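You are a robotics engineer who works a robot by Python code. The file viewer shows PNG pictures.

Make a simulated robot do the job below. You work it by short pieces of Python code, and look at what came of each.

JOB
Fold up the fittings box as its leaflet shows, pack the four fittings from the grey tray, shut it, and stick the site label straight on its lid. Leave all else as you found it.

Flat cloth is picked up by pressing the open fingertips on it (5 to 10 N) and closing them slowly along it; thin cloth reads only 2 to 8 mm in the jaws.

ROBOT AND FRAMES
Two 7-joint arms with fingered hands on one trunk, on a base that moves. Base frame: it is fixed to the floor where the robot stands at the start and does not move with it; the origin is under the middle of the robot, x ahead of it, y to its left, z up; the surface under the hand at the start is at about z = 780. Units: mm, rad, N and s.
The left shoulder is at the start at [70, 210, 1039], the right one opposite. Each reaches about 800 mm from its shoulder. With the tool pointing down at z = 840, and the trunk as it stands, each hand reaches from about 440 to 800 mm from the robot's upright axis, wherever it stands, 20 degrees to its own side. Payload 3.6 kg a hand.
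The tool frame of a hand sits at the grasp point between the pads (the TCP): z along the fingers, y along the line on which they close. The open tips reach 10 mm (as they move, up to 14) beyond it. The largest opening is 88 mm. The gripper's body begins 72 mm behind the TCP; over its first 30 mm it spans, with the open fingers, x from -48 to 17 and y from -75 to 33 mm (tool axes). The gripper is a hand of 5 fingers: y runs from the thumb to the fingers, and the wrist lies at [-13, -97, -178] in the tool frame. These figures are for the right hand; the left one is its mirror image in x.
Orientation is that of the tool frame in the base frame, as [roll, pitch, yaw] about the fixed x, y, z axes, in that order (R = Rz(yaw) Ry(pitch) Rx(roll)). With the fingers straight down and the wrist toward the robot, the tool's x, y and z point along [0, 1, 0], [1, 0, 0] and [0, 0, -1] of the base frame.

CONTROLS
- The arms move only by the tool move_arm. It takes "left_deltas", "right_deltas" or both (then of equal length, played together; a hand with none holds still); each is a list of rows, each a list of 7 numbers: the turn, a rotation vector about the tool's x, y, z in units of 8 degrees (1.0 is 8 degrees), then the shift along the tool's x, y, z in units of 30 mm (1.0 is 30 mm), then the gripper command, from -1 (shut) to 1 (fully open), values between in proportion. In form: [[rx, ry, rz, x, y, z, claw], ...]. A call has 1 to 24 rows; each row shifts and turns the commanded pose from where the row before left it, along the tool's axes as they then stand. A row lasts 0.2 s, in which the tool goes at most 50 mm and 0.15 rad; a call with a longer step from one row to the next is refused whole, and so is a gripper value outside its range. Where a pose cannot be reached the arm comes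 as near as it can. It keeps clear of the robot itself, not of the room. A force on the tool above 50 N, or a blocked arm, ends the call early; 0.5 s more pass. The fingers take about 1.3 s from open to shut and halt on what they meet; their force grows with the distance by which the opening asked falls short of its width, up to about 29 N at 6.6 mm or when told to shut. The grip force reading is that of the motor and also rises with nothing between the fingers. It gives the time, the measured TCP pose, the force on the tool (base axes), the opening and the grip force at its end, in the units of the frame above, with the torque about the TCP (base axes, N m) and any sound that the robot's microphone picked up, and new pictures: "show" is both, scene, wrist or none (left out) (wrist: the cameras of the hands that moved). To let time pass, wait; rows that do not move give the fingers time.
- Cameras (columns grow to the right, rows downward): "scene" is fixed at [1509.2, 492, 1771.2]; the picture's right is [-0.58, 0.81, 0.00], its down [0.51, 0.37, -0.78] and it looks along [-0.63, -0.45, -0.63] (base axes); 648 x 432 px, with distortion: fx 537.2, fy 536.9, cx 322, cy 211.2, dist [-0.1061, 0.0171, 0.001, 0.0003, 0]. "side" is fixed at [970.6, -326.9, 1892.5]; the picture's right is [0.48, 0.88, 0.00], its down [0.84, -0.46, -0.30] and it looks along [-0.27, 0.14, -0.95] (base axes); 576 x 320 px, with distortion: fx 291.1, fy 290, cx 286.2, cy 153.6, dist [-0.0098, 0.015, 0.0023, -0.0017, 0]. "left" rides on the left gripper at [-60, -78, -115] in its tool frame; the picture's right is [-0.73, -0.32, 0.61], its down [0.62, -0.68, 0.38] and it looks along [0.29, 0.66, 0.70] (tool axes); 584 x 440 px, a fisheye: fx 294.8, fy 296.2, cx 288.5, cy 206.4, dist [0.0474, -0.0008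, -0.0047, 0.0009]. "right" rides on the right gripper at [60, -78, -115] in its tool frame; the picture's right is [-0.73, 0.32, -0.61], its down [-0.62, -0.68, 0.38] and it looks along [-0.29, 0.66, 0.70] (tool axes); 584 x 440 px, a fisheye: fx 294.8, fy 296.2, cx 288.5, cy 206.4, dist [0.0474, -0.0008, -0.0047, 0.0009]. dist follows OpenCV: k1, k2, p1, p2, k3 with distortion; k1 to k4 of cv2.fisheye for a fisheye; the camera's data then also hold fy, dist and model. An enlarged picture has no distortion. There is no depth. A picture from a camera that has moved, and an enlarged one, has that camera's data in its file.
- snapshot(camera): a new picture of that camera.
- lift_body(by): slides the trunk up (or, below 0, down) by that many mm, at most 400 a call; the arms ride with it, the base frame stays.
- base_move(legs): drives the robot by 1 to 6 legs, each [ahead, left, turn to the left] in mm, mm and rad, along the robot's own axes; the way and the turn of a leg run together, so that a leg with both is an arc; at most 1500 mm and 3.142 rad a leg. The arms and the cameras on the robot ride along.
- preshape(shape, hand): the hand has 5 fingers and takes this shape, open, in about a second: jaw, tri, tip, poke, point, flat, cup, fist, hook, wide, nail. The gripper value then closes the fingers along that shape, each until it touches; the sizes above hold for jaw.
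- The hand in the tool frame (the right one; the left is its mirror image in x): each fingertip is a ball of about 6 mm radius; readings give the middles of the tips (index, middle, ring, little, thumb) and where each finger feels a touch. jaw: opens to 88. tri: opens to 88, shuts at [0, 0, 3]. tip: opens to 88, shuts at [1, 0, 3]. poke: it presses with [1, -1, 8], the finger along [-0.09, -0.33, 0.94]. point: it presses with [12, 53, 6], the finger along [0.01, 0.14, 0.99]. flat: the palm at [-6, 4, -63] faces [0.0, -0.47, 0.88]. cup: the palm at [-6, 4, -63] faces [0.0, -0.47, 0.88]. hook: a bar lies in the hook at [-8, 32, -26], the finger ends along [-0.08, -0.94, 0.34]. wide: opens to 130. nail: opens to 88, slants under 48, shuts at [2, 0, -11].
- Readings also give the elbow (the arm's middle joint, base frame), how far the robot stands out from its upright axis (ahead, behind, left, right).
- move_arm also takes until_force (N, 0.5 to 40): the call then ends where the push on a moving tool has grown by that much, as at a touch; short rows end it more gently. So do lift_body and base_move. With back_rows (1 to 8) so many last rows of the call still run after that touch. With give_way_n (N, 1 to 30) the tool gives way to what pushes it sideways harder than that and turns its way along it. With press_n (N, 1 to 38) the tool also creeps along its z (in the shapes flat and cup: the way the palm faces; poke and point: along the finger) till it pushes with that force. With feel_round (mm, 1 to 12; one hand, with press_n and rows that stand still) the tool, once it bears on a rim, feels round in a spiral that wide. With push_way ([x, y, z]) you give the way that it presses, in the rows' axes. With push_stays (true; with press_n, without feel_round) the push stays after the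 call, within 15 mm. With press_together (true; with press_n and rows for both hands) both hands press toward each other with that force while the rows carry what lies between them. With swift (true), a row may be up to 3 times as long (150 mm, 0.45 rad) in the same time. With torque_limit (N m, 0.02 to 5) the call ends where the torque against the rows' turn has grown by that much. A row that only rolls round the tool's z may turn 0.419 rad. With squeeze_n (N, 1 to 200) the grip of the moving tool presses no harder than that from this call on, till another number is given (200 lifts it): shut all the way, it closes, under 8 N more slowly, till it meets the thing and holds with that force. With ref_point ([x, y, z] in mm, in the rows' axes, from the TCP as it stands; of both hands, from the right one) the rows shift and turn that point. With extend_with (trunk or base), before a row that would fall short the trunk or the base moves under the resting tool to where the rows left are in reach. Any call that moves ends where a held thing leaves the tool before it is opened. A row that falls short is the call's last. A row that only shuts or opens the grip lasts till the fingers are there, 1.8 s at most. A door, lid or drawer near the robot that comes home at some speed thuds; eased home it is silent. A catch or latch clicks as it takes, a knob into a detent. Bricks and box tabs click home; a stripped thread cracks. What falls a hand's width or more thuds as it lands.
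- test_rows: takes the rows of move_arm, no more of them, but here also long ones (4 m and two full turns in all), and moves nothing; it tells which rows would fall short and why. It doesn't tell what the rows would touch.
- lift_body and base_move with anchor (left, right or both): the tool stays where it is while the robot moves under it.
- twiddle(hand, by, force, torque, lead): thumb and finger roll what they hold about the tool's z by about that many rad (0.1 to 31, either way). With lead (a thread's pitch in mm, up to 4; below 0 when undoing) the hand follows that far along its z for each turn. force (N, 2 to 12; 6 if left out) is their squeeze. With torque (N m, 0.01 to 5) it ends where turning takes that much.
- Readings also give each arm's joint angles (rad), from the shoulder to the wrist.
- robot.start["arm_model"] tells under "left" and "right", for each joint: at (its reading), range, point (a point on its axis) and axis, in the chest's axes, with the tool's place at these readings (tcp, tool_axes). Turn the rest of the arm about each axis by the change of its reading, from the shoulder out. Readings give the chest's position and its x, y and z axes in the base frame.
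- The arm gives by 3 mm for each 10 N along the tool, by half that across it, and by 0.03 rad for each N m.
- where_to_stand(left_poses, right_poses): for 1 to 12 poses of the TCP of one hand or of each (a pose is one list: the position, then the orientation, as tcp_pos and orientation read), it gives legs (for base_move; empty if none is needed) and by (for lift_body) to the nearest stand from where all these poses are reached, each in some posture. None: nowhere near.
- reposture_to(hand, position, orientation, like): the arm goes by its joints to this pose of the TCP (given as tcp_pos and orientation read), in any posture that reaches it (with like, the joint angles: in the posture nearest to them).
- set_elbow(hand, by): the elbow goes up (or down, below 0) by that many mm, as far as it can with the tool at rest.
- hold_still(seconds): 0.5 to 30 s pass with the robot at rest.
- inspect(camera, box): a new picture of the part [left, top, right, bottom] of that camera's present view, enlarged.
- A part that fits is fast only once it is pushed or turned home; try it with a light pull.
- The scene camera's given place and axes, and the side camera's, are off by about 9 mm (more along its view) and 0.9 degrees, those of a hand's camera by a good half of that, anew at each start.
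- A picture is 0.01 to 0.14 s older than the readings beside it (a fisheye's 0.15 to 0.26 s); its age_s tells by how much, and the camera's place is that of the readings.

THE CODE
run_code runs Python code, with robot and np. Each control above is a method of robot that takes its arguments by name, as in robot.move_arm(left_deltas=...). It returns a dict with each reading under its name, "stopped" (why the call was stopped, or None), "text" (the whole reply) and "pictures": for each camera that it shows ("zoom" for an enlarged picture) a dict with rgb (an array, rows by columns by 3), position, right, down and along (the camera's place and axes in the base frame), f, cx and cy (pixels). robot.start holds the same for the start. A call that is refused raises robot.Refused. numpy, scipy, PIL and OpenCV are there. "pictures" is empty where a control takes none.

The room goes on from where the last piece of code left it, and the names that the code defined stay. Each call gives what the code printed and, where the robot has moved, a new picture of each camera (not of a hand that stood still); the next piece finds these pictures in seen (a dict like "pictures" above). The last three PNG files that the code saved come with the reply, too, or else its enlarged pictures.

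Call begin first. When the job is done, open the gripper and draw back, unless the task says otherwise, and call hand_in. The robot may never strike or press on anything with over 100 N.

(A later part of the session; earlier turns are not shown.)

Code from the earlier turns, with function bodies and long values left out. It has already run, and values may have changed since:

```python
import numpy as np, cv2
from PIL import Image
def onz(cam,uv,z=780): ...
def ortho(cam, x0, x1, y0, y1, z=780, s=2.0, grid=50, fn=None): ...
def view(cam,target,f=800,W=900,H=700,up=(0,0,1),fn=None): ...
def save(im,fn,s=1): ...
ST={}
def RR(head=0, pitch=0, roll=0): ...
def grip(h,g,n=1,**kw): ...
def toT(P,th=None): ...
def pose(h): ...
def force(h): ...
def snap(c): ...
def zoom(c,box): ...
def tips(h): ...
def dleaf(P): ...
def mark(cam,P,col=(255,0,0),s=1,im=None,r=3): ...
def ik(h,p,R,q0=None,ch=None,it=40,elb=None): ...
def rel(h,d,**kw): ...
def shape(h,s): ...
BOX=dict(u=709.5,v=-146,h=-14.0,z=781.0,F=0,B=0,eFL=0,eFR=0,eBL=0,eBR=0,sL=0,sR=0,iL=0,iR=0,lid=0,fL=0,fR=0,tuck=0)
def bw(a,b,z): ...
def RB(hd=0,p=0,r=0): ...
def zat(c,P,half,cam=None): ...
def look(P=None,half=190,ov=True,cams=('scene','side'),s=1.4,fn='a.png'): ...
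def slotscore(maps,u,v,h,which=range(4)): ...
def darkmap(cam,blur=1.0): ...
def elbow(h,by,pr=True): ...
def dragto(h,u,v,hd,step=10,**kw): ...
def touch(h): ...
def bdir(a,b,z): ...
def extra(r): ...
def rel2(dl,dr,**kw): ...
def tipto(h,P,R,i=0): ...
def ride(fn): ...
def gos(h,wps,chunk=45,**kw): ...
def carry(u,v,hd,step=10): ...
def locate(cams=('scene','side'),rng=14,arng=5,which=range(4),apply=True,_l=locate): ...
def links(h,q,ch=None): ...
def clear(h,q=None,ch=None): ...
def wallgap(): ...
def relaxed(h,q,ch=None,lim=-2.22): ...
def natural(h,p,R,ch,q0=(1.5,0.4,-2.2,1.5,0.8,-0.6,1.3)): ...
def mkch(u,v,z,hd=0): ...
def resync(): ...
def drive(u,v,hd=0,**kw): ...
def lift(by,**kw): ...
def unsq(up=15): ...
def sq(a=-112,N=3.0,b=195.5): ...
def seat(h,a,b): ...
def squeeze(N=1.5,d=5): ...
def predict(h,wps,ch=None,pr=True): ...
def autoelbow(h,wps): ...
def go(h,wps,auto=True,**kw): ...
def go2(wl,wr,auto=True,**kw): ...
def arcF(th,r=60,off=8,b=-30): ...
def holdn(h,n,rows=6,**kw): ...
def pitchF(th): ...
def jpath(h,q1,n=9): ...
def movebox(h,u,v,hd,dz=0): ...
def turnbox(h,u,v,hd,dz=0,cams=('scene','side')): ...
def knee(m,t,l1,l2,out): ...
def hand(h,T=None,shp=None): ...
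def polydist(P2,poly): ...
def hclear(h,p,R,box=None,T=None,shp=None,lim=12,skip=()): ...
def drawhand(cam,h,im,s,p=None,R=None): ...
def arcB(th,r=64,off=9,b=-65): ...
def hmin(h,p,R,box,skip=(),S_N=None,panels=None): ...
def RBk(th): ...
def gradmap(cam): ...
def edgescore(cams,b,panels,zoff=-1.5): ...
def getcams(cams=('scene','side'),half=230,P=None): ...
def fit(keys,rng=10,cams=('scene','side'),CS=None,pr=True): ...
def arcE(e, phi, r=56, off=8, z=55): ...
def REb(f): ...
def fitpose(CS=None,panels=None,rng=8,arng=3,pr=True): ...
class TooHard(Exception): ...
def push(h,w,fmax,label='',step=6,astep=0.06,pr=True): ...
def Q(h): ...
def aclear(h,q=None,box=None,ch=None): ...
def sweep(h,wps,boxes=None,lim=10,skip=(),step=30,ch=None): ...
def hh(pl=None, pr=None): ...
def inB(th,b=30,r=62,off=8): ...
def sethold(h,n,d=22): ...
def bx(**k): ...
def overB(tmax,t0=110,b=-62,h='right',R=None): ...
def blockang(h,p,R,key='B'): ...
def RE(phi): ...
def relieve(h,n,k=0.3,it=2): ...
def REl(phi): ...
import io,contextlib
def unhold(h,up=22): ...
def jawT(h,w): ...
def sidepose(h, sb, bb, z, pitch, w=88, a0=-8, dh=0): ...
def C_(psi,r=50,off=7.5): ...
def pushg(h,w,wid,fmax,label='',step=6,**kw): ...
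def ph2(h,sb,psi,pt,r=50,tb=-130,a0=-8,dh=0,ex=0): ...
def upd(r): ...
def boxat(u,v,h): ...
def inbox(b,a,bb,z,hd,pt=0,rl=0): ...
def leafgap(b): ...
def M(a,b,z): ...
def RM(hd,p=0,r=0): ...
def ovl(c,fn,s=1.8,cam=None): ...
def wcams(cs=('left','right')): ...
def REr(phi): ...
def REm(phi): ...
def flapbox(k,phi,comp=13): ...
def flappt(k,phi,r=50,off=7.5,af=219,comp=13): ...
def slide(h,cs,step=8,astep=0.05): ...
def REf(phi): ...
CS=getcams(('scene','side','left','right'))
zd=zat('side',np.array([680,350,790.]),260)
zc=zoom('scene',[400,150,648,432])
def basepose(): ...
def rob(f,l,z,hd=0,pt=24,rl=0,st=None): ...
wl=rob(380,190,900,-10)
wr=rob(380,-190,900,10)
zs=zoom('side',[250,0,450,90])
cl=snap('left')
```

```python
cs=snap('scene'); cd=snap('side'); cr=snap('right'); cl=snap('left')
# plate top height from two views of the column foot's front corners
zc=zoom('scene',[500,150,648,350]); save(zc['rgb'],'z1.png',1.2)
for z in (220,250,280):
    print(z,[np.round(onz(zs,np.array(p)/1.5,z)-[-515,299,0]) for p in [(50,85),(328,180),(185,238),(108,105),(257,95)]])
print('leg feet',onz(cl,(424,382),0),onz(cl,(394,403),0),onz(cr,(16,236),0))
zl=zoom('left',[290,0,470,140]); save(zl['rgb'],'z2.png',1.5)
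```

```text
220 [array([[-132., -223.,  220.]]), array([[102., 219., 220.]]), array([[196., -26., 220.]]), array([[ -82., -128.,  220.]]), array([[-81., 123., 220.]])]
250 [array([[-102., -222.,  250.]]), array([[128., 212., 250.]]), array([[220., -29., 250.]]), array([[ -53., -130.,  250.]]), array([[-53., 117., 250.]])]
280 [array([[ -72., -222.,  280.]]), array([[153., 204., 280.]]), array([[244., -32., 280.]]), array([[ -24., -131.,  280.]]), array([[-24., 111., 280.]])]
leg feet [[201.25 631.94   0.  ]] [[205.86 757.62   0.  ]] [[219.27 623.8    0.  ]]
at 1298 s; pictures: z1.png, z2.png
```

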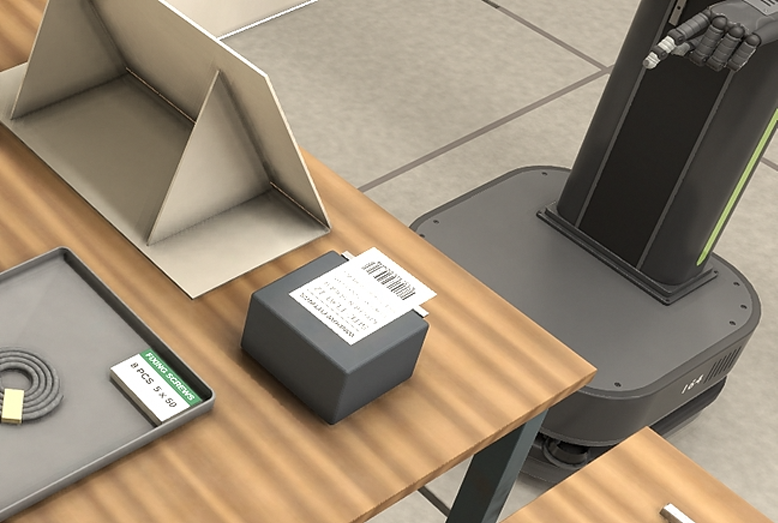

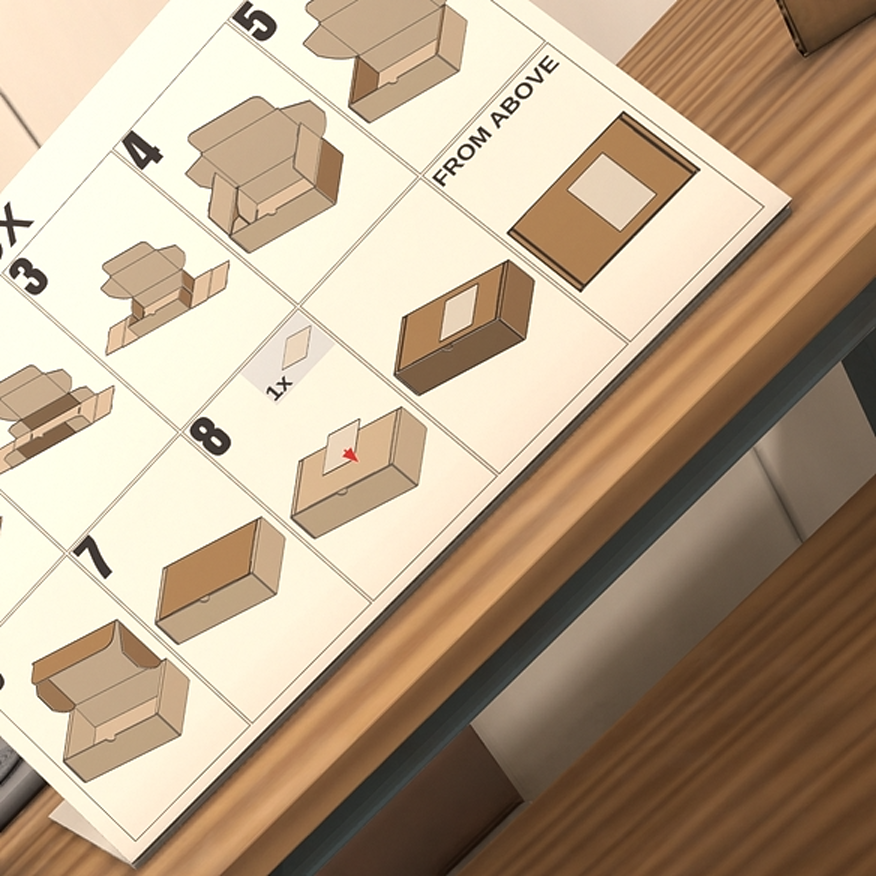

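```python
STT=(80,345,-30)
G={'screw':(np.array([560,450,800.]),RR(-70,0,0)),'coil':(np.array([660,385,790.]),RR(-45,0,0)),'card':(np.array([797,396,793.]),RR(-22,0,0)),'latch':(np.array([790,302,792.]),RR(-92,0,0)),'latchr':(np.array([790,302,792.]),RR(-92,0,-20)),'latchr2':(np.array([790,302,792.]),RR(-92,0,20))}
for z in (1160,1220):
    ch=mkch(STT[0],STT[1],z,STT[2])
    for k,w in G.items():
        q,e=ik('left',*w,np.array([1.15,0.5,-1.5,1.2,1.0,-0.8,0.2]),ch=ch,it=150); print(z,k,np.round(q,2),round(e,3),clear('left',q,ch))
wr=rob(130,-330,770,-5,8)
sweep('right',[wr]); q,e=ik('right',*wr,np.array(ST['right_joint angles']),it=150)
print(clear('right',q,mkch(80,345,1160,-30)),clear('right',q,mkch(-285,-140,1228,-22)),clear('right',q,mkch(0,345,1228,0)))
go('right',[wr],test=True)
```

```text
1160 screw [ 0.91  1.59 -1.59  2.1   1.33 -0.35 -0.19] 0.0 {'leaf': 145, 'wall': 1156, 'table': 104}
1160 coil [ 0.92  1.28 -1.44  1.86  0.82 -0.59  0.66] 0.0 {'leaf': 141, 'wall': 1091, 'table': 94}
1160 card [ 1.02  1.03 -1.37  1.34  0.93 -0.7   0.71] 0.0 {'leaf': 117, 'wall': 1079, 'table': 97}
1160 latch [ 1.15  0.51 -1.2   0.38  1.96 -1.15 -1.48] 0.001 {'leaf': 38, 'wall': 1008, 'table': 96}
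1160 latchr [ 1.15  0.53 -1.18  0.4   2.   -1.36 -1.28] 0.165 {'leaf': 41, 'wall': 1011, 'table': 101}
1160 latchr2 [ 1.07  0.83 -1.36  1.08  1.81 -0.64 -1.24] 0.0 {'leaf': 90, 'wall': 1008, 'table': 92}
1220 screw [ 0.85  1.46 -1.68  1.95  1.19 -0.22 -0.11] 0.0 {'leaf': 145, 'wall': 1156, 'table': 104}
1220 coil [ 0.8   1.18 -1.45  1.71  0.69 -0.48  0.73] 0.0 {'leaf': 141, 'wall': 1091, 'table': 94}
1220 card [ 0.93  0.93 -1.38  1.17  0.89 -0.57  0.71] 0.001 {'leaf': 131, 'wall': 1079, 'table': 97}
1220 latch [ 1.09  0.38 -1.11  0.14  1.95 -1.13 -1.67] 0.073 {'leaf': 45, 'wall': 1008, 'table': 100}
1220 latchr [ 1.05  0.49 -1.1   0.37  1.95 -1.36 -1.34] 0.255 {'leaf': 60, 'wall': 1014, 'table': 113}
1220 latchr2 [ 0.95  0.71 -1.28  0.86  1.9  -0.61 -1.46] 0.0 {'leaf': 93, 'wall': 1008, 'table': 92}
0 [-1.15, -0.1, 0.51, 2.2, 1.16, -0.5, -0.94] e0.001 [404, 535, 446] (551, 'sR') {}
{'leaf': 210, 'wall': 695, 'table': 179} {'leaf': 682, 'wall': 202, 'table': 507} {'leaf': 95, 'wall': 690, 'table': 124}
predict right worst {'leaf': 404, 'wall': 535, 'table': 446} end {'leaf': 616, 'wall': 643, 'table': 612} err 0.001 q [-1.15, -0.1, 0.51, 2.2, 1.16, -0.5, -0.94] elbow [-719.  107. 1078.]
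['every row is in reach']
at 1298 s; pictures: scene, side
```

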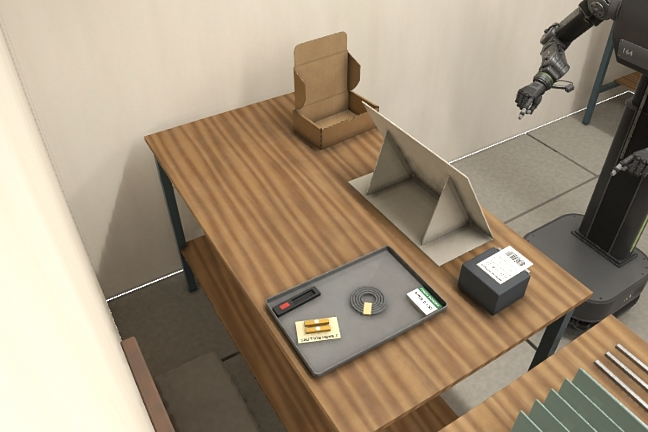

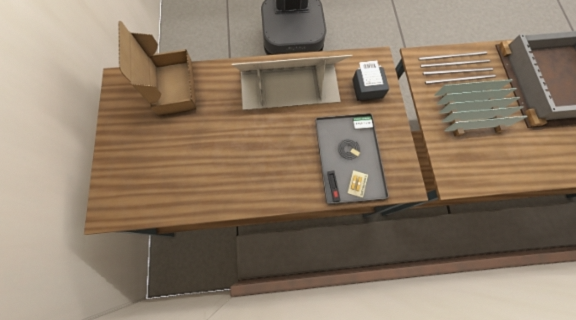

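```python
wr=rob(175,-335,690,-5,12)
sweep('right',[wr]); go('right',[wr],quiet=True,auto=False); print(Q('right'))
drive(-450,345,-30)
u,v,h=basepose()
CARRY=lambda: (np.array([basepose()[0]+500,basepose()[1]+190,970.]),RR(-45,8,0))
sweep('left',[CARRY()]); go('left',[CARRY()],quiet=True,auto=False); print(Q('left'),toT(np.array(ST['left_elbow'])))
shape('left','jaw')
for uu in (-300,-200,-100,0,80):
    ch=mkch(uu,345,ST['chest position'][2],-30); print(uu,clear('left',None,ch),clear('right',None,ch))
print(ST['stands out'],pose('right')[0])
```

```text
0 [-1.01, 0.34, 0.14, 1.86, -0.54, -0.04, 0.96] e0.000 [398, 538, 440] (546, 'sR') {}
[-1.02, 0.33, 0.15, 1.86, -0.48, -0.03, 0.89]
base T [-451.4   342.31] hd -29.9 None {'leaf': 282, 'wall': 1028, 'table': 310} {'leaf': 702, 'wall': 670, 'table': 681} 694
0 [0.35, 2.09, -1.12, 2.27, -0.96, -0.08, 2.55] e0.001 [264, 1054, 304] (743, 'F') {}
[0.37, 2.09, -1.14, 2.28, -0.87, -0.07, 2.45] [-175.84  753.42 1356.2 ]
-300 {'leaf': 172, 'wall': 1163, 'table': 268} {'leaf': 550, 'wall': 672, 'table': 528}
-200 {'leaf': 122, 'wall': 1163, 'table': 267} {'leaf': 451, 'wall': 672, 'table': 428}
-100 {'leaf': 115, 'wall': 1163, 'table': 267} {'leaf': 354, 'wall': 672, 'table': 328}
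0 {'leaf': 141, 'wall': 1163, 'table': 267} {'leaf': 258, 'wall': 672, 'table': 229}
80 {'leaf': 153, 'wall': 1163, 'table': 267} {'leaf': 183, 'wall': 672, 'table': 149}
[400.0, 267.0, 554.0, 390.0] [-463.81  -33.92  688.3 ]
at 1309 s; pictures: scene, right, left, side
```

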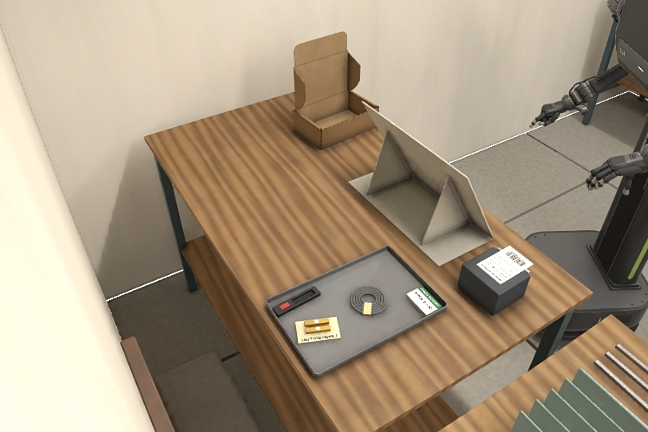

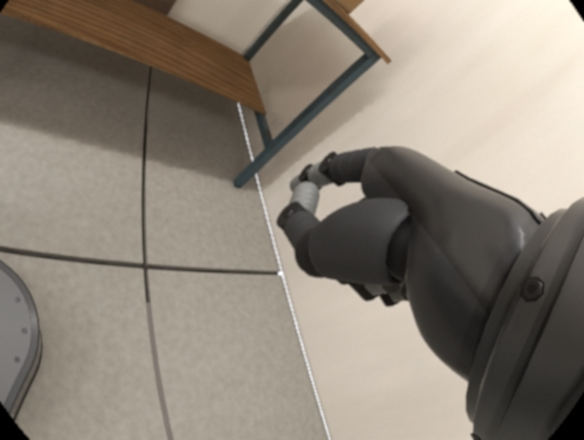

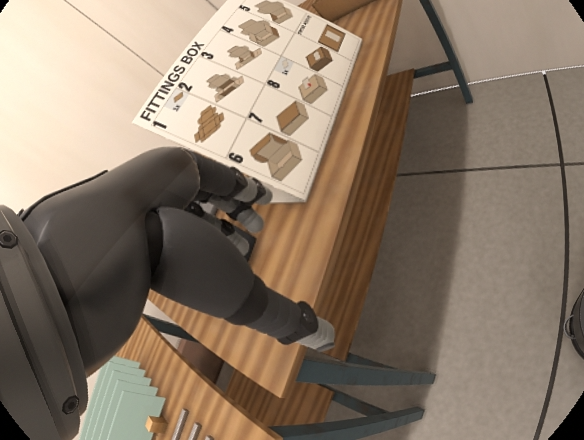

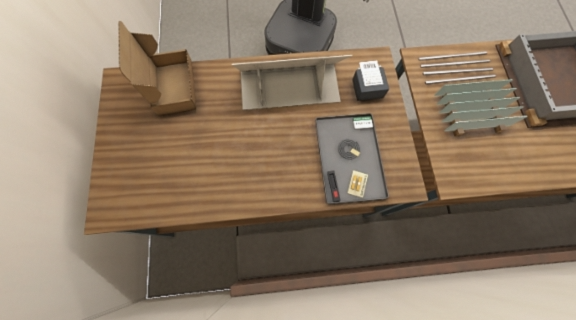

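```python
elbow('left',-150); print(Q('left'))
drive(-270,345,-30); upd(robot.hold_still(seconds=0.5)); LAB1=snap('left')
view(LAB1,np.array([320,480,860.]),f=700,fn='v1.png')
drive(-60,345,-30)
drive(60,345,-30); print(ST['stopped'],ST['stands out'])
```

```text
left elbow -> [-204.  770. 1319.] {'leaf': 283, 'wall': 1162, 'table': 317}
[0.71, 2.04, -1.35, 2.28, 1.18, -0.13, 0.33]
base T [-265.9   343.36] hd -30.0 None {'leaf': 154, 'wall': 1162, 'table': 266} {'leaf': 519, 'wall': 671, 'table': 497} 695
base T [-61.81 344.79] hd -29.7 None {'leaf': 129, 'wall': 1164, 'table': 266} {'leaf': 314, 'wall': 672, 'table': 288} 697
base T [ 59.46 343.98] hd -29.6 None {'leaf': 150, 'wall': 1166, 'table': 265} {'leaf': 202, 'wall': 673, 'table': 170} 696
None [403.0, 267.0, 559.0, 389.0]
at 1317 s; pictures: scene, right, left, side, v1.png
```

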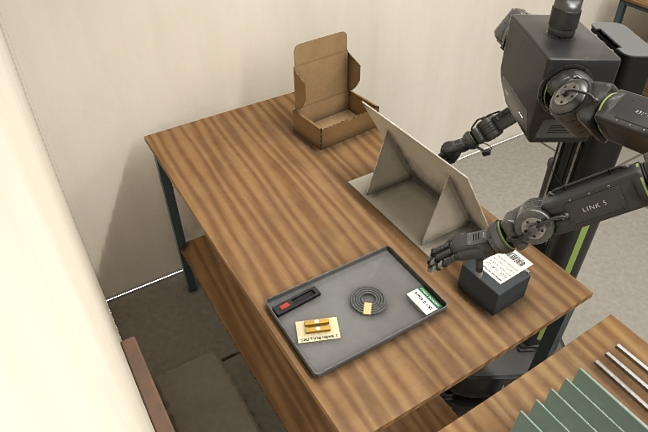

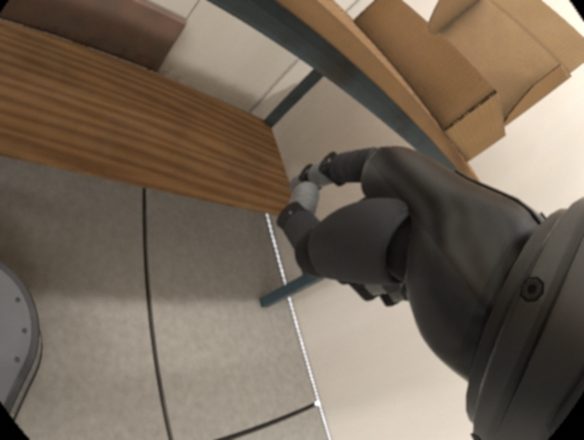

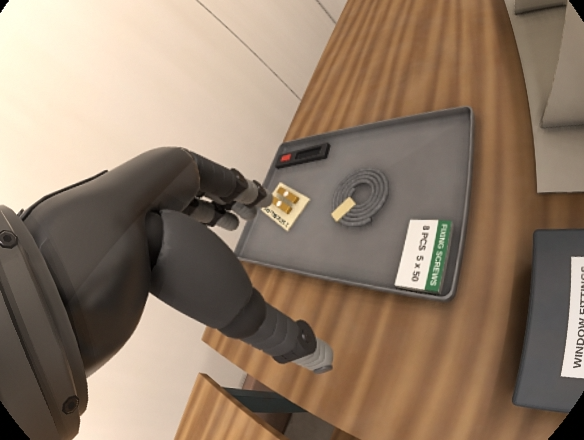

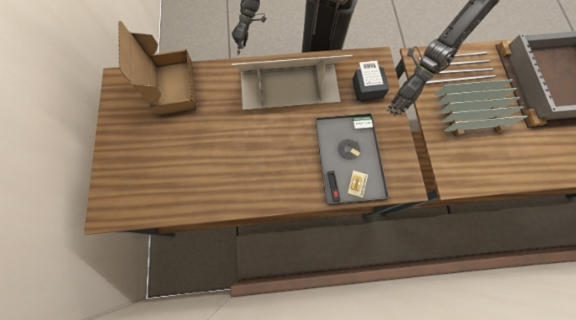

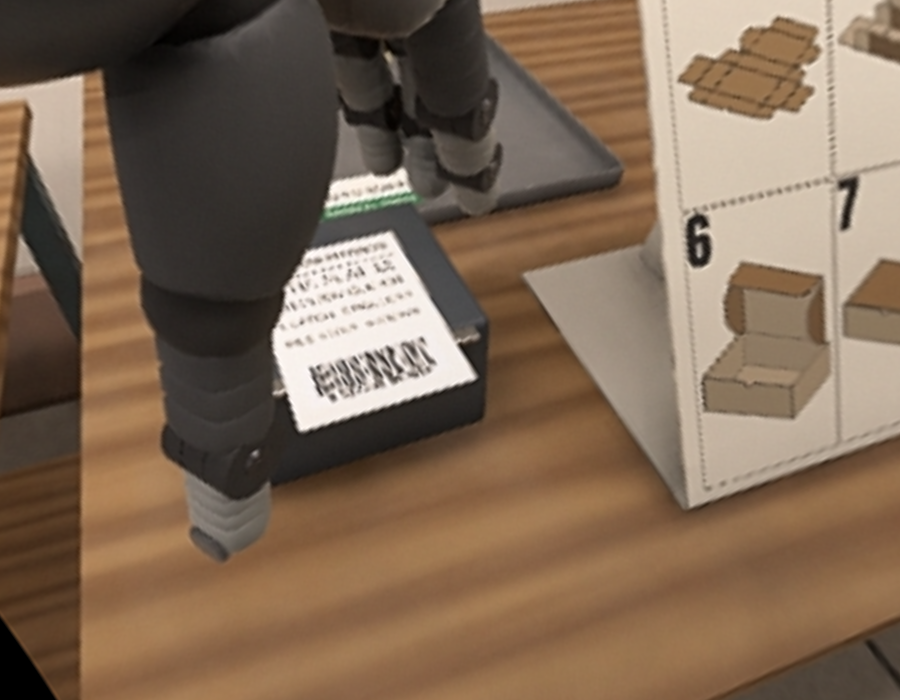

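```python
upd(robot.hold_still(seconds=0.5))
A1=zoom('left',[230,90,490,320])
go('left',[(np.array([700,470,900.]),RR(-45,0,0))],quiet=True,auto=False); print(Q('left'),clear('left')); upd(robot.hold_still(seconds=0.5))
A2=snap('left')
ortho(A1,490,890,240,520,z=785,s=2.6,fn='o1.png'); ortho(A2,490,890,240,520,z=785,s=2.6,fn='o2.png')
print(A1['position'],A2['position'])
```

```text
[0.7, 1.39, -1.05, 1.68, 1.38, -0.6, 0.01] {'leaf': 192, 'wall': 1165, 'table': 204}
[ 448.13  556.58 1073.57] [ 600.96  479.5  1012.2 ]
at 1320 s; pictures: scene, left, side, o1.png, o2.png
```

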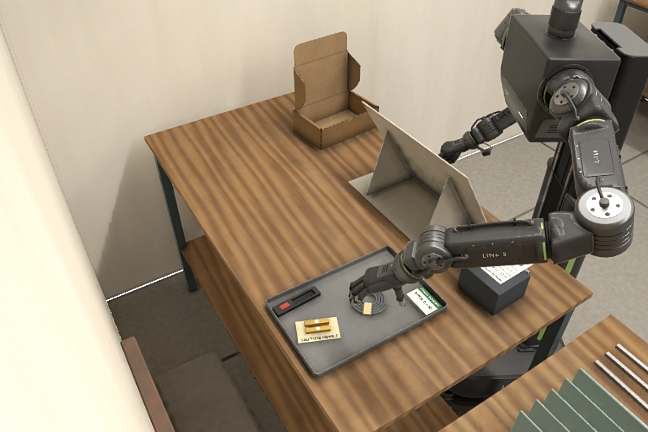

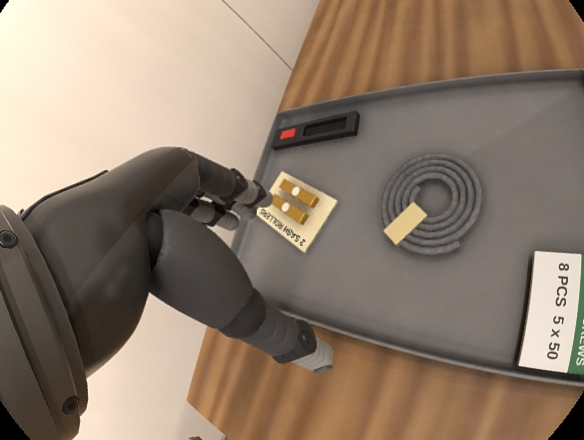

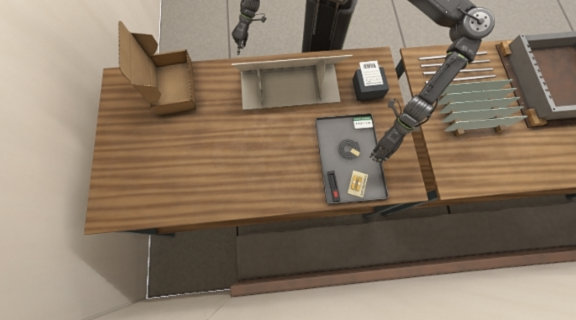

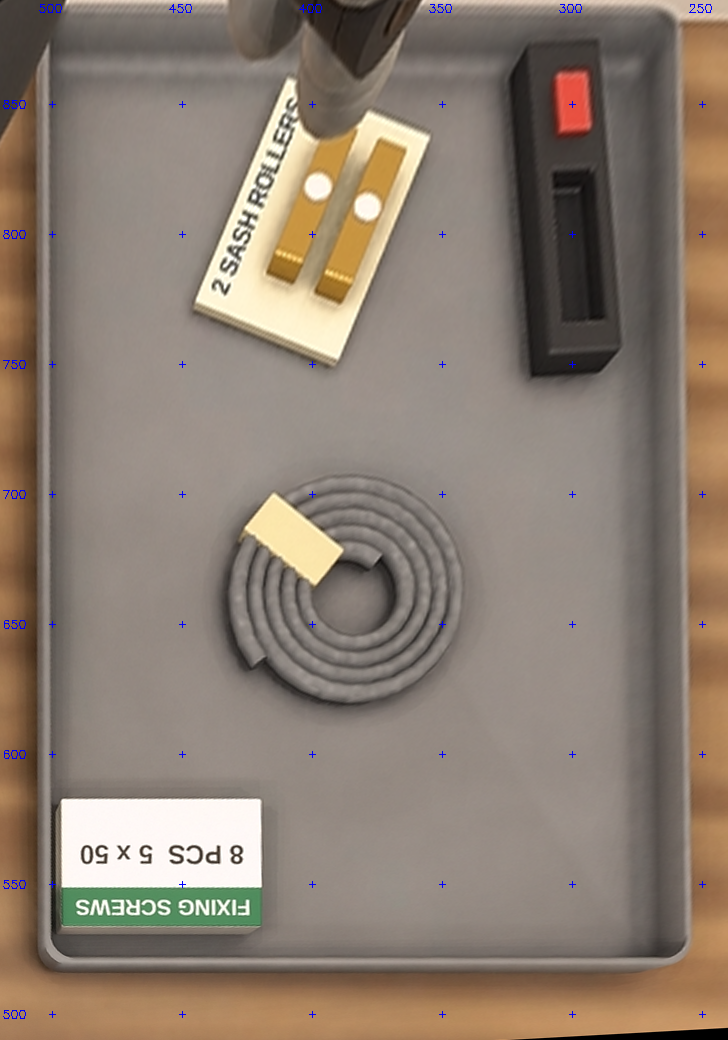

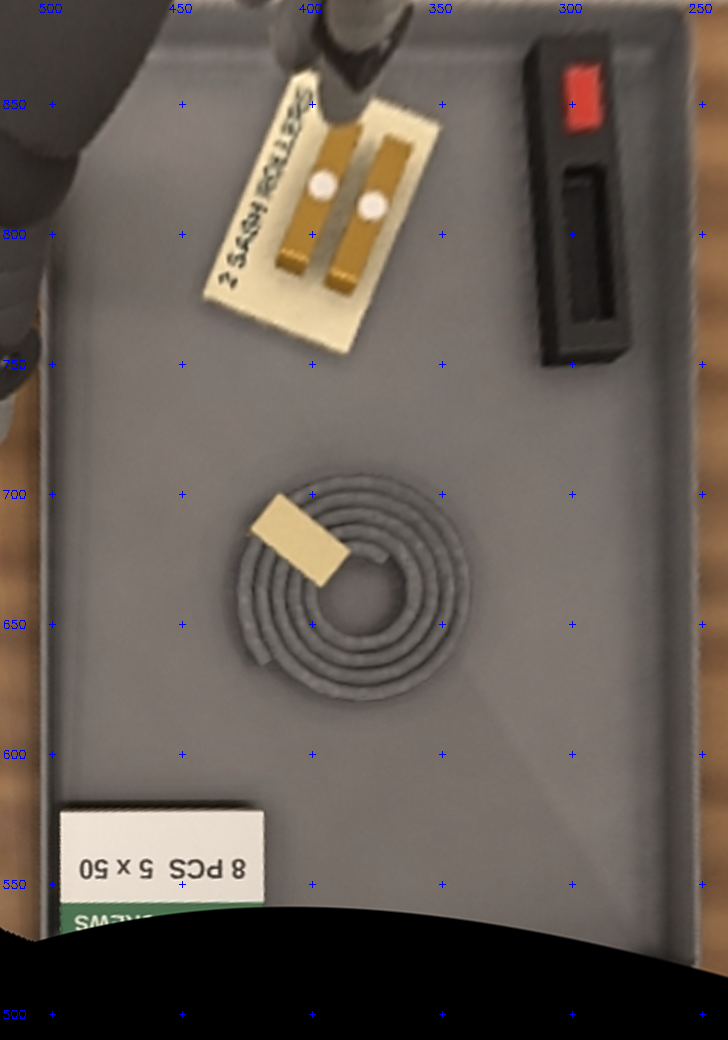

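```python
Cs=[cs['position'],cd['position'],A1['position'],A2['position']]
def tri4(pts,w=(1,1,1.5,1.5)):
    A=np.zeros((3,3)); b=np.zeros(3); L=[]
    for C,p,ww in zip(Cs,pts,w):
        if p is None: continue
        d=np.array([p[0],p[1],785.])-C; d/=np.linalg.norm(d); Mx=(np.eye(3)-np.outer(d,d))*ww; A+=Mx; b+=Mx@C; L.append((Mx/ww,C))
    X=np.linalg.solve(A,b); return X.round(1),[round(float(np.linalg.norm(Mx@(X-C))),1) for Mx,C in L]
for n,p in dict(screwFR=[(567,413),(574,427),(583,419.5),(578,418.5)],screwNR=[(518,413),(524,427),(534,419.5),None],cardNR=[(745,385),(751,390),(751,391),(754,386)],dot1=[(798,391),(806,406),(818,398),(818,396)],dot2=[(791,373),(798,387),(810,379),(811,377)],red=[(832,295),(838,309),(851,299.5),(853,296)],latchNR=[(742,277),(748,287),(757,281),(757,277)],coil=[(657,380),(661,388),(662,384),(664,381)],tape=[(689,410),(694,419),(700,415),(700,413)],rimNR=[(503,253),(510,268),(517,256),None]).items(): print(n,*tri4(p))
```

```text
screwFR [578.1 423.3 797.9] [2.7, 1.0, 2.2, 1.8]
screwNR [529.6 424.2 799. ] [2.2, 1.4, 1.8]
cardNR [749.8 389.6 788.7] [3.1, 2.1, 3.2, 2.2]
dot1 [805.5 401.9 797. ] [3.3, 2.9, 2.6, 1.5]
dot2 [798.3 383.7 796.9] [2.9, 2.1, 2.6, 1.5]
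red [838.3 306.7 796.6] [2.7, 1.6, 2.5, 1.3]
latchNR [749.1 286.5 794.3] [2.9, 1.6, 2.4, 1.4]
coil [661.1 385.  789.9] [1.7, 2.2, 2.5, 2.1]
tape [695.1 416.7 792.9] [2.1, 1.2, 2.2, 1.8]
rimNR [514.2 266.3 797.1] [3.1, 1.2, 1.6]
at 1320 s; pictures: none, as the robot has not moved
```

```python
shape('left','wide'); grip('left',104/65-1,n=3); upd(robot.hold_still(seconds=0.5)); print(ST['left_grip_width'],ST['left_fingertips'])
Rg=RR(-22,0,0); Pc=np.array([661.5,384.5,0])-Rg@np.array([3,0,0])
go('left',[(Pc+[0,0,860],Rg),(Pc+[0,0,815],Rg)],quiet=True,auto=False,step=15); upd(robot.hold_still(seconds=0.5)); print(Q('left'),clear('left'))
print(np.round(tips('left')))
c=snap('left'); im=cv2.resize(c['rgb'],None,fx=1.8,fy=1.8,interpolation=cv2.INTER_CUBIC)
for T in tips('left'): mark(c,np.array([T[0],T[1],790]),im=im,s=1.8)
Image.fromarray(im).save('l.png')
z=zat('side',np.array([661,385,800.]),110); save(z['rgb'],'z0.png',1.4)
```

```text
104.2 [[-4.9, 56.8, -3.1], [9.0, 58.5, -1.7], [22.9, 57.5, -3.7], [36.5, 55.1, -21.7], [0.4, -58.7, -2.8]]
[0.57, 1.09, -1.07, 1.76, 0.48, -0.86, 1.08] {'leaf': 113, 'wall': 1066, 'table': 122}
[[710. 356. 819.]
 [717. 368. 818.]
 [721. 382. 820.]
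 [724. 395. 838.]
 [605. 404. 819.]]
at 1327 s; pictures: scene, left, side, l.png, z0.png
```

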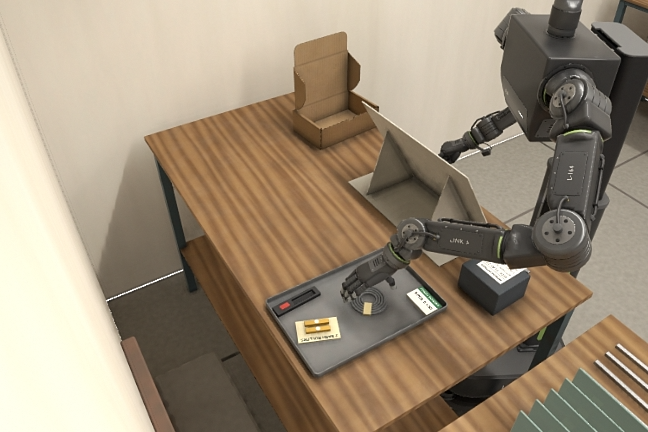

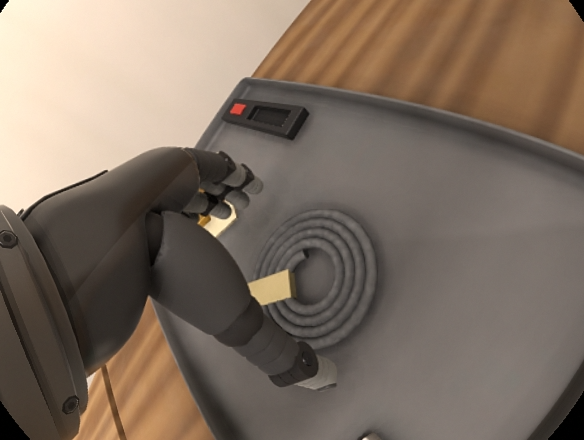

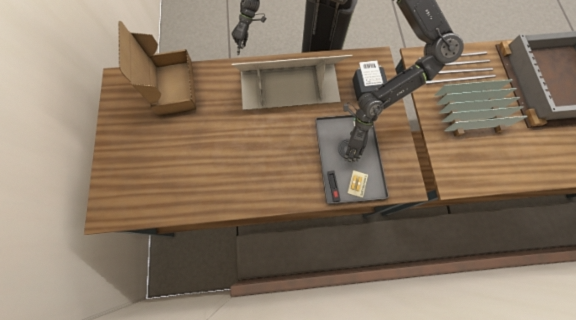

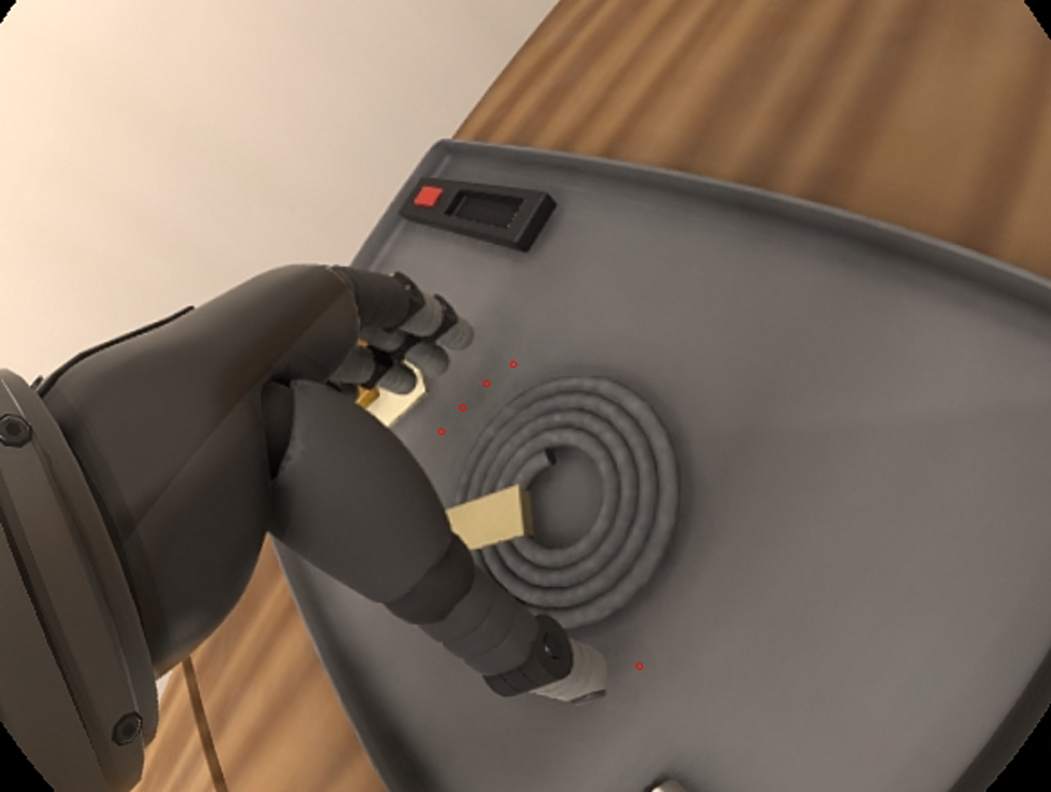

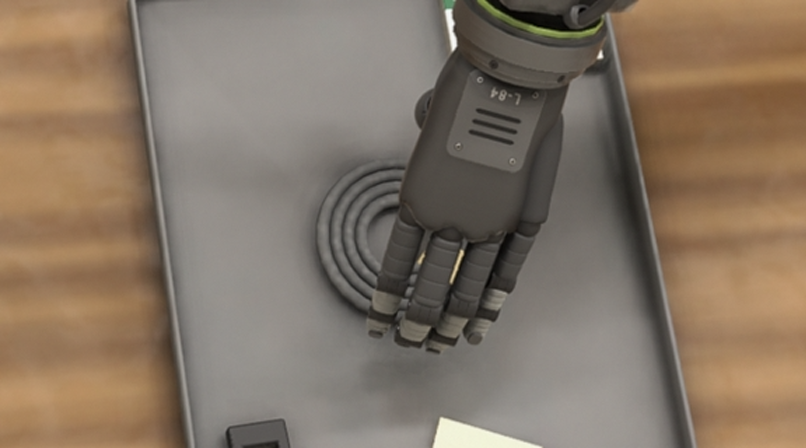

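```python
def down(h,d,f=3,step=3):
    with contextlib.redirect_stdout(io.StringIO()):
        r=rel(h,(0,0,-d),step=step,until_force=f,quiet=True,auto=False)
    print('down',ST['stopped'],'tcp',pose(h)[0].round(1),'F',force(h).round(1),'tipz',np.round(np.array(tips(h))[:,2],1),ST.get(h+'_touch'))
    resync()
def weigh(h,t=2.0):
    upd(robot.hold_still(seconds=t)); return np.array(ST[h+'_mean force'])
F0=weigh('left'); print('empty',F0)
down('left',36)
rel('left',(0,0,1.5),quiet=True,auto=False)
grip('left',-1,n=2,squeeze_n=14); print(ST['left_grip_width'],ST['left_gripper_force'],ST.get('left_touch'),force('left'),np.round(tips('left'),1))
resync(); rel('left',(0,0,25),step=5,quiet=True,auto=False); print(ST['stopped'],weigh('left')-F0,ST['left_grip_width'],ST.get('left_touch'))
```

```text
empty [ 0.07 -0.16 -0.15]
down stopped in row 11 (left hand): the force on the tool changed by as much as was asked; the commanded pose now lies on the row's line, as far along as the tool got tcp [659.8 381.9 788.2] F [0.1 0.8 0.5] tipz [791.4 790.  791.9 809.9 790.9] None
86.1 4.6 [None, [7.7, 53.5, 7.7], [21.7, 37.5, 3.4], None, [-0.8, -43.9, 3.0]] [ 0.26 -1.09  4.7 ] [[701.9 360.  789.1]
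 [711.8 370.7 790.3]
 [705.1 387.9 791.8]
 [721.5 397.2 809.7]
 [615.3 399.9 789.9]]
None [-0.09  0.25 -0.01] 78.7 [[-4.1, 41.8, 2.5], [8.0, 43.2, 5.6], None, None, [-1.1, -41.3, 4.0]]
at 1337 s; pictures: scene, left, side
```

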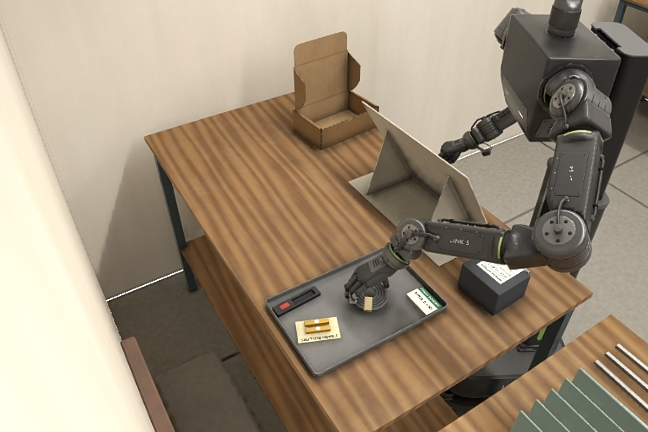

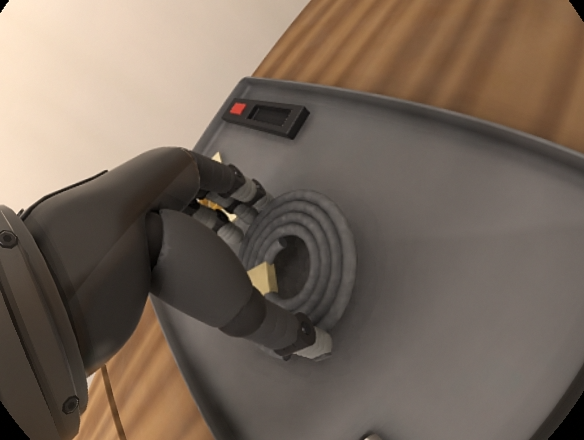

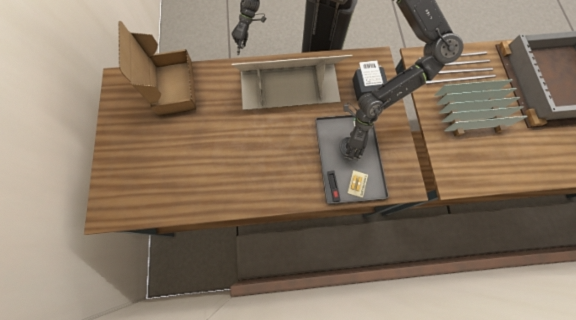

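```python
upd(robot.hold_still(seconds=2)); print(ST['left_grip_width'],ST['left_gripper_force'],ST.get('left_touch'),ST['left_fingertips'])
z=zat('scene',np.array([661,385,810.]),75); save(z['rgb'],'z0.png',1.4)
z=zat('side',np.array([661,385,810.]),75); save(z['rgb'],'z1.png',1.4)
z=zoom('left',[200,150,420,370]); save(z['rgb'],'z2.png',1.3)
```

```text
78.4 13.6 [[-5.3, 42.0, 2.9], [8.0, 42.5, 6.0], None, None, [-1.2, -41.9, 3.7]] [[-5.0, 45.2, 3.1], [8.4, 46.9, 2.8], [23.6, 38.6, 0.2], [37.1, 49.9, -18.6], [0.6, -44.7, 3.3]]
at 1339 s; pictures: scene, side, z0.png, z1.png, z2.png
```

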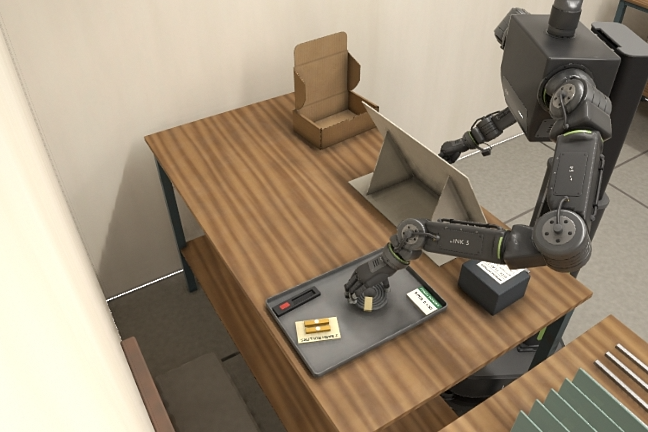

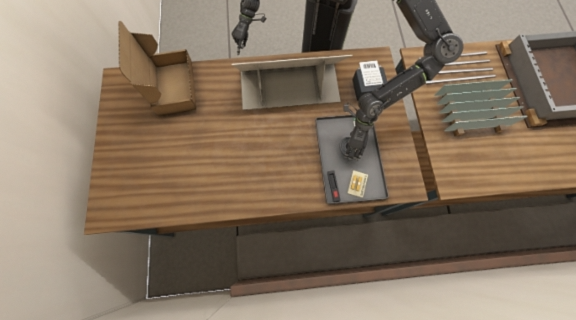

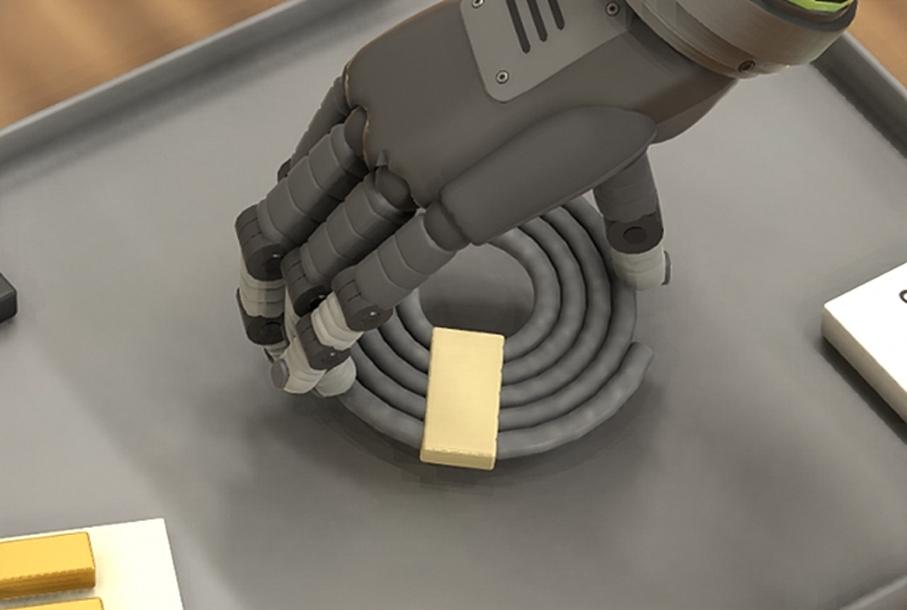

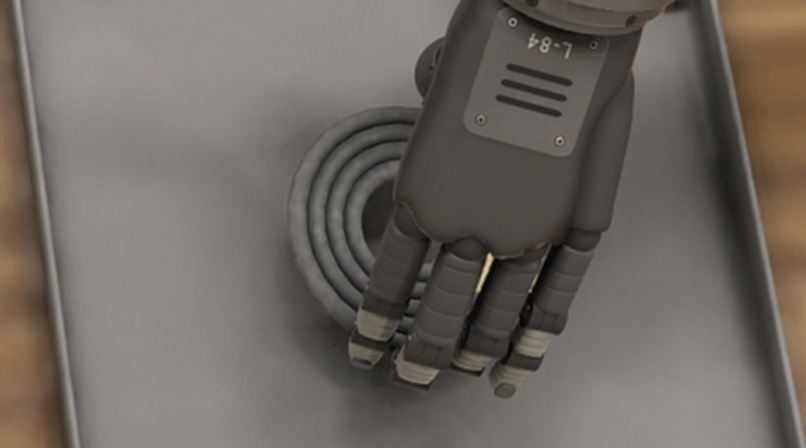

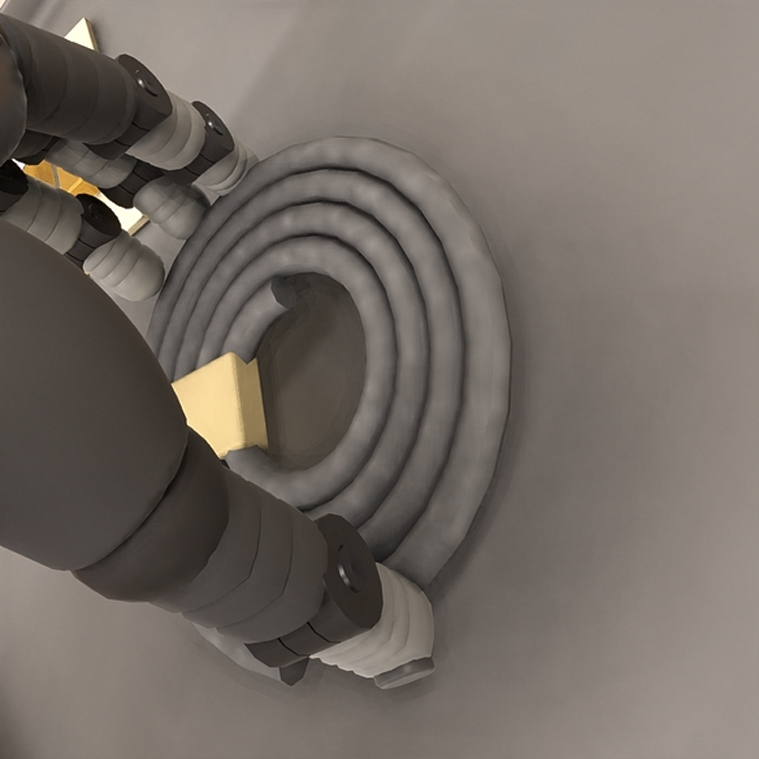

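```python
def held(h='left'):
    print('held',ST[h+'_grip_width'],ST[h+'_gripper_force'],ST.get(h+'_touch'),ST['stopped'])
    if ST[h+'_gripper_force']<3 or not ST.get(h+'_touch'): raise TooHard('lost')
def to_box(Rc=None):
    p,R=pose('left'); c=CARRY()
    W=[(p+[0,0,70],R),(np.array([max(p[0]-20,600),490,940.]),R if Rc is None else Rc),(c[0],R if Rc is None else Rc)]
    go('left',W,quiet=True,auto=False,step=15); held(); print(Q('left'),clear('left'))
    drive(-380,344,-30); held()
    drive(-380,-140,-30); held()
to_box(RR(-35,0,0))
```

```text
STOPPED: stopped in row 6 (left hand): the held thing left the tool; the commanded pose is now the measured one
left [659.64 383.24 867.6 ] hpr [-22.    -0.02   0.06] F [ 0.17 -0.14  0.9 ] w 56.0 gf 0.1 elb [ 438.  679. 1119.]
   err [ 100.18 -150.74 -102.4 ] ang 13.0
held 56.0 0.1 None stopped in row 6 (left hand): the held thing left the tool; the commanded pose is now the measured one
Traceback (most recent call last):
  File "code181", line 10, in <module>
    to_box(RR(-35,0,0))
    ~~~~~~^^^^^^^^^^^^^
  File "code181", line 7, in to_box
    go('left',W,quiet=True,auto=False,step=15); held(); print(Q('left'),clear('left'))
                                                ~~~~^^
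  File "code181", line 3, in held
    if ST[h+'_gripper_force']<3 or not ST.get(h+'_touch'): raise TooHard('lost')
                                                           ^^^^^^^^^^^^^^^^^^^^^
TooHard: lost
at 1341 s; pictures: scene, left, side
```

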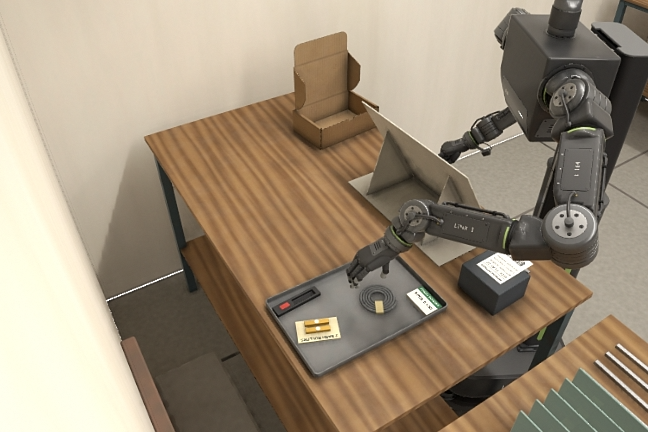

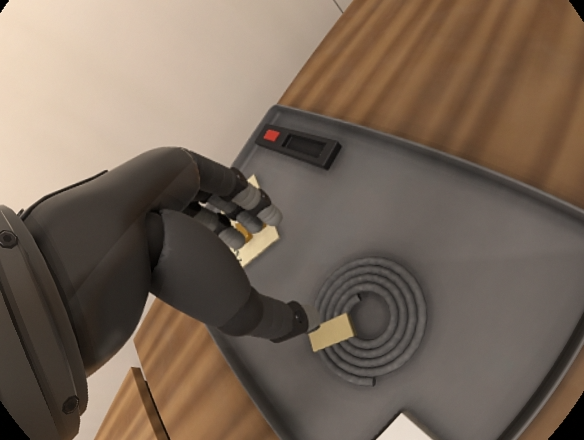

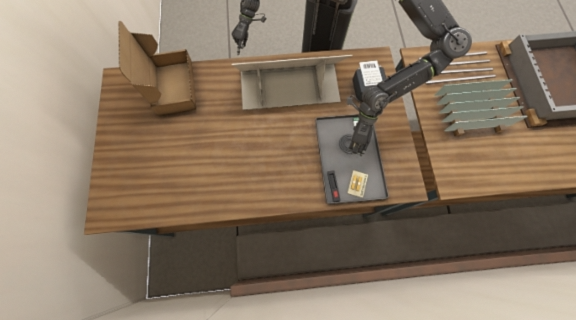

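```python
resync(); shape('left','nail'); grip('left',39/44-1,n=3); upd(robot.hold_still(seconds=0.6)); print(ST['left_grip_width'],ST['left_fingertips'])
c=snap('left'); ortho(c,570,720,320,470,z=791,s=5,grid=10,fn='o1.png')
z=zat('scene',np.array([645,395,790.]),90); ortho(z,570,720,320,470,z=791,s=5,grid=10,fn='o2.png')
```

```text
39.3 [[-1.0, 24.6, -10.9], [7.9, -2.6, -38.7], [21.5, -6.0, -46.1], [31.5, -7.1, -52.2], [-1.6, -26.0, -10.8]]
at 1346 s; pictures: scene, left, side, o1.png, o2.png
```

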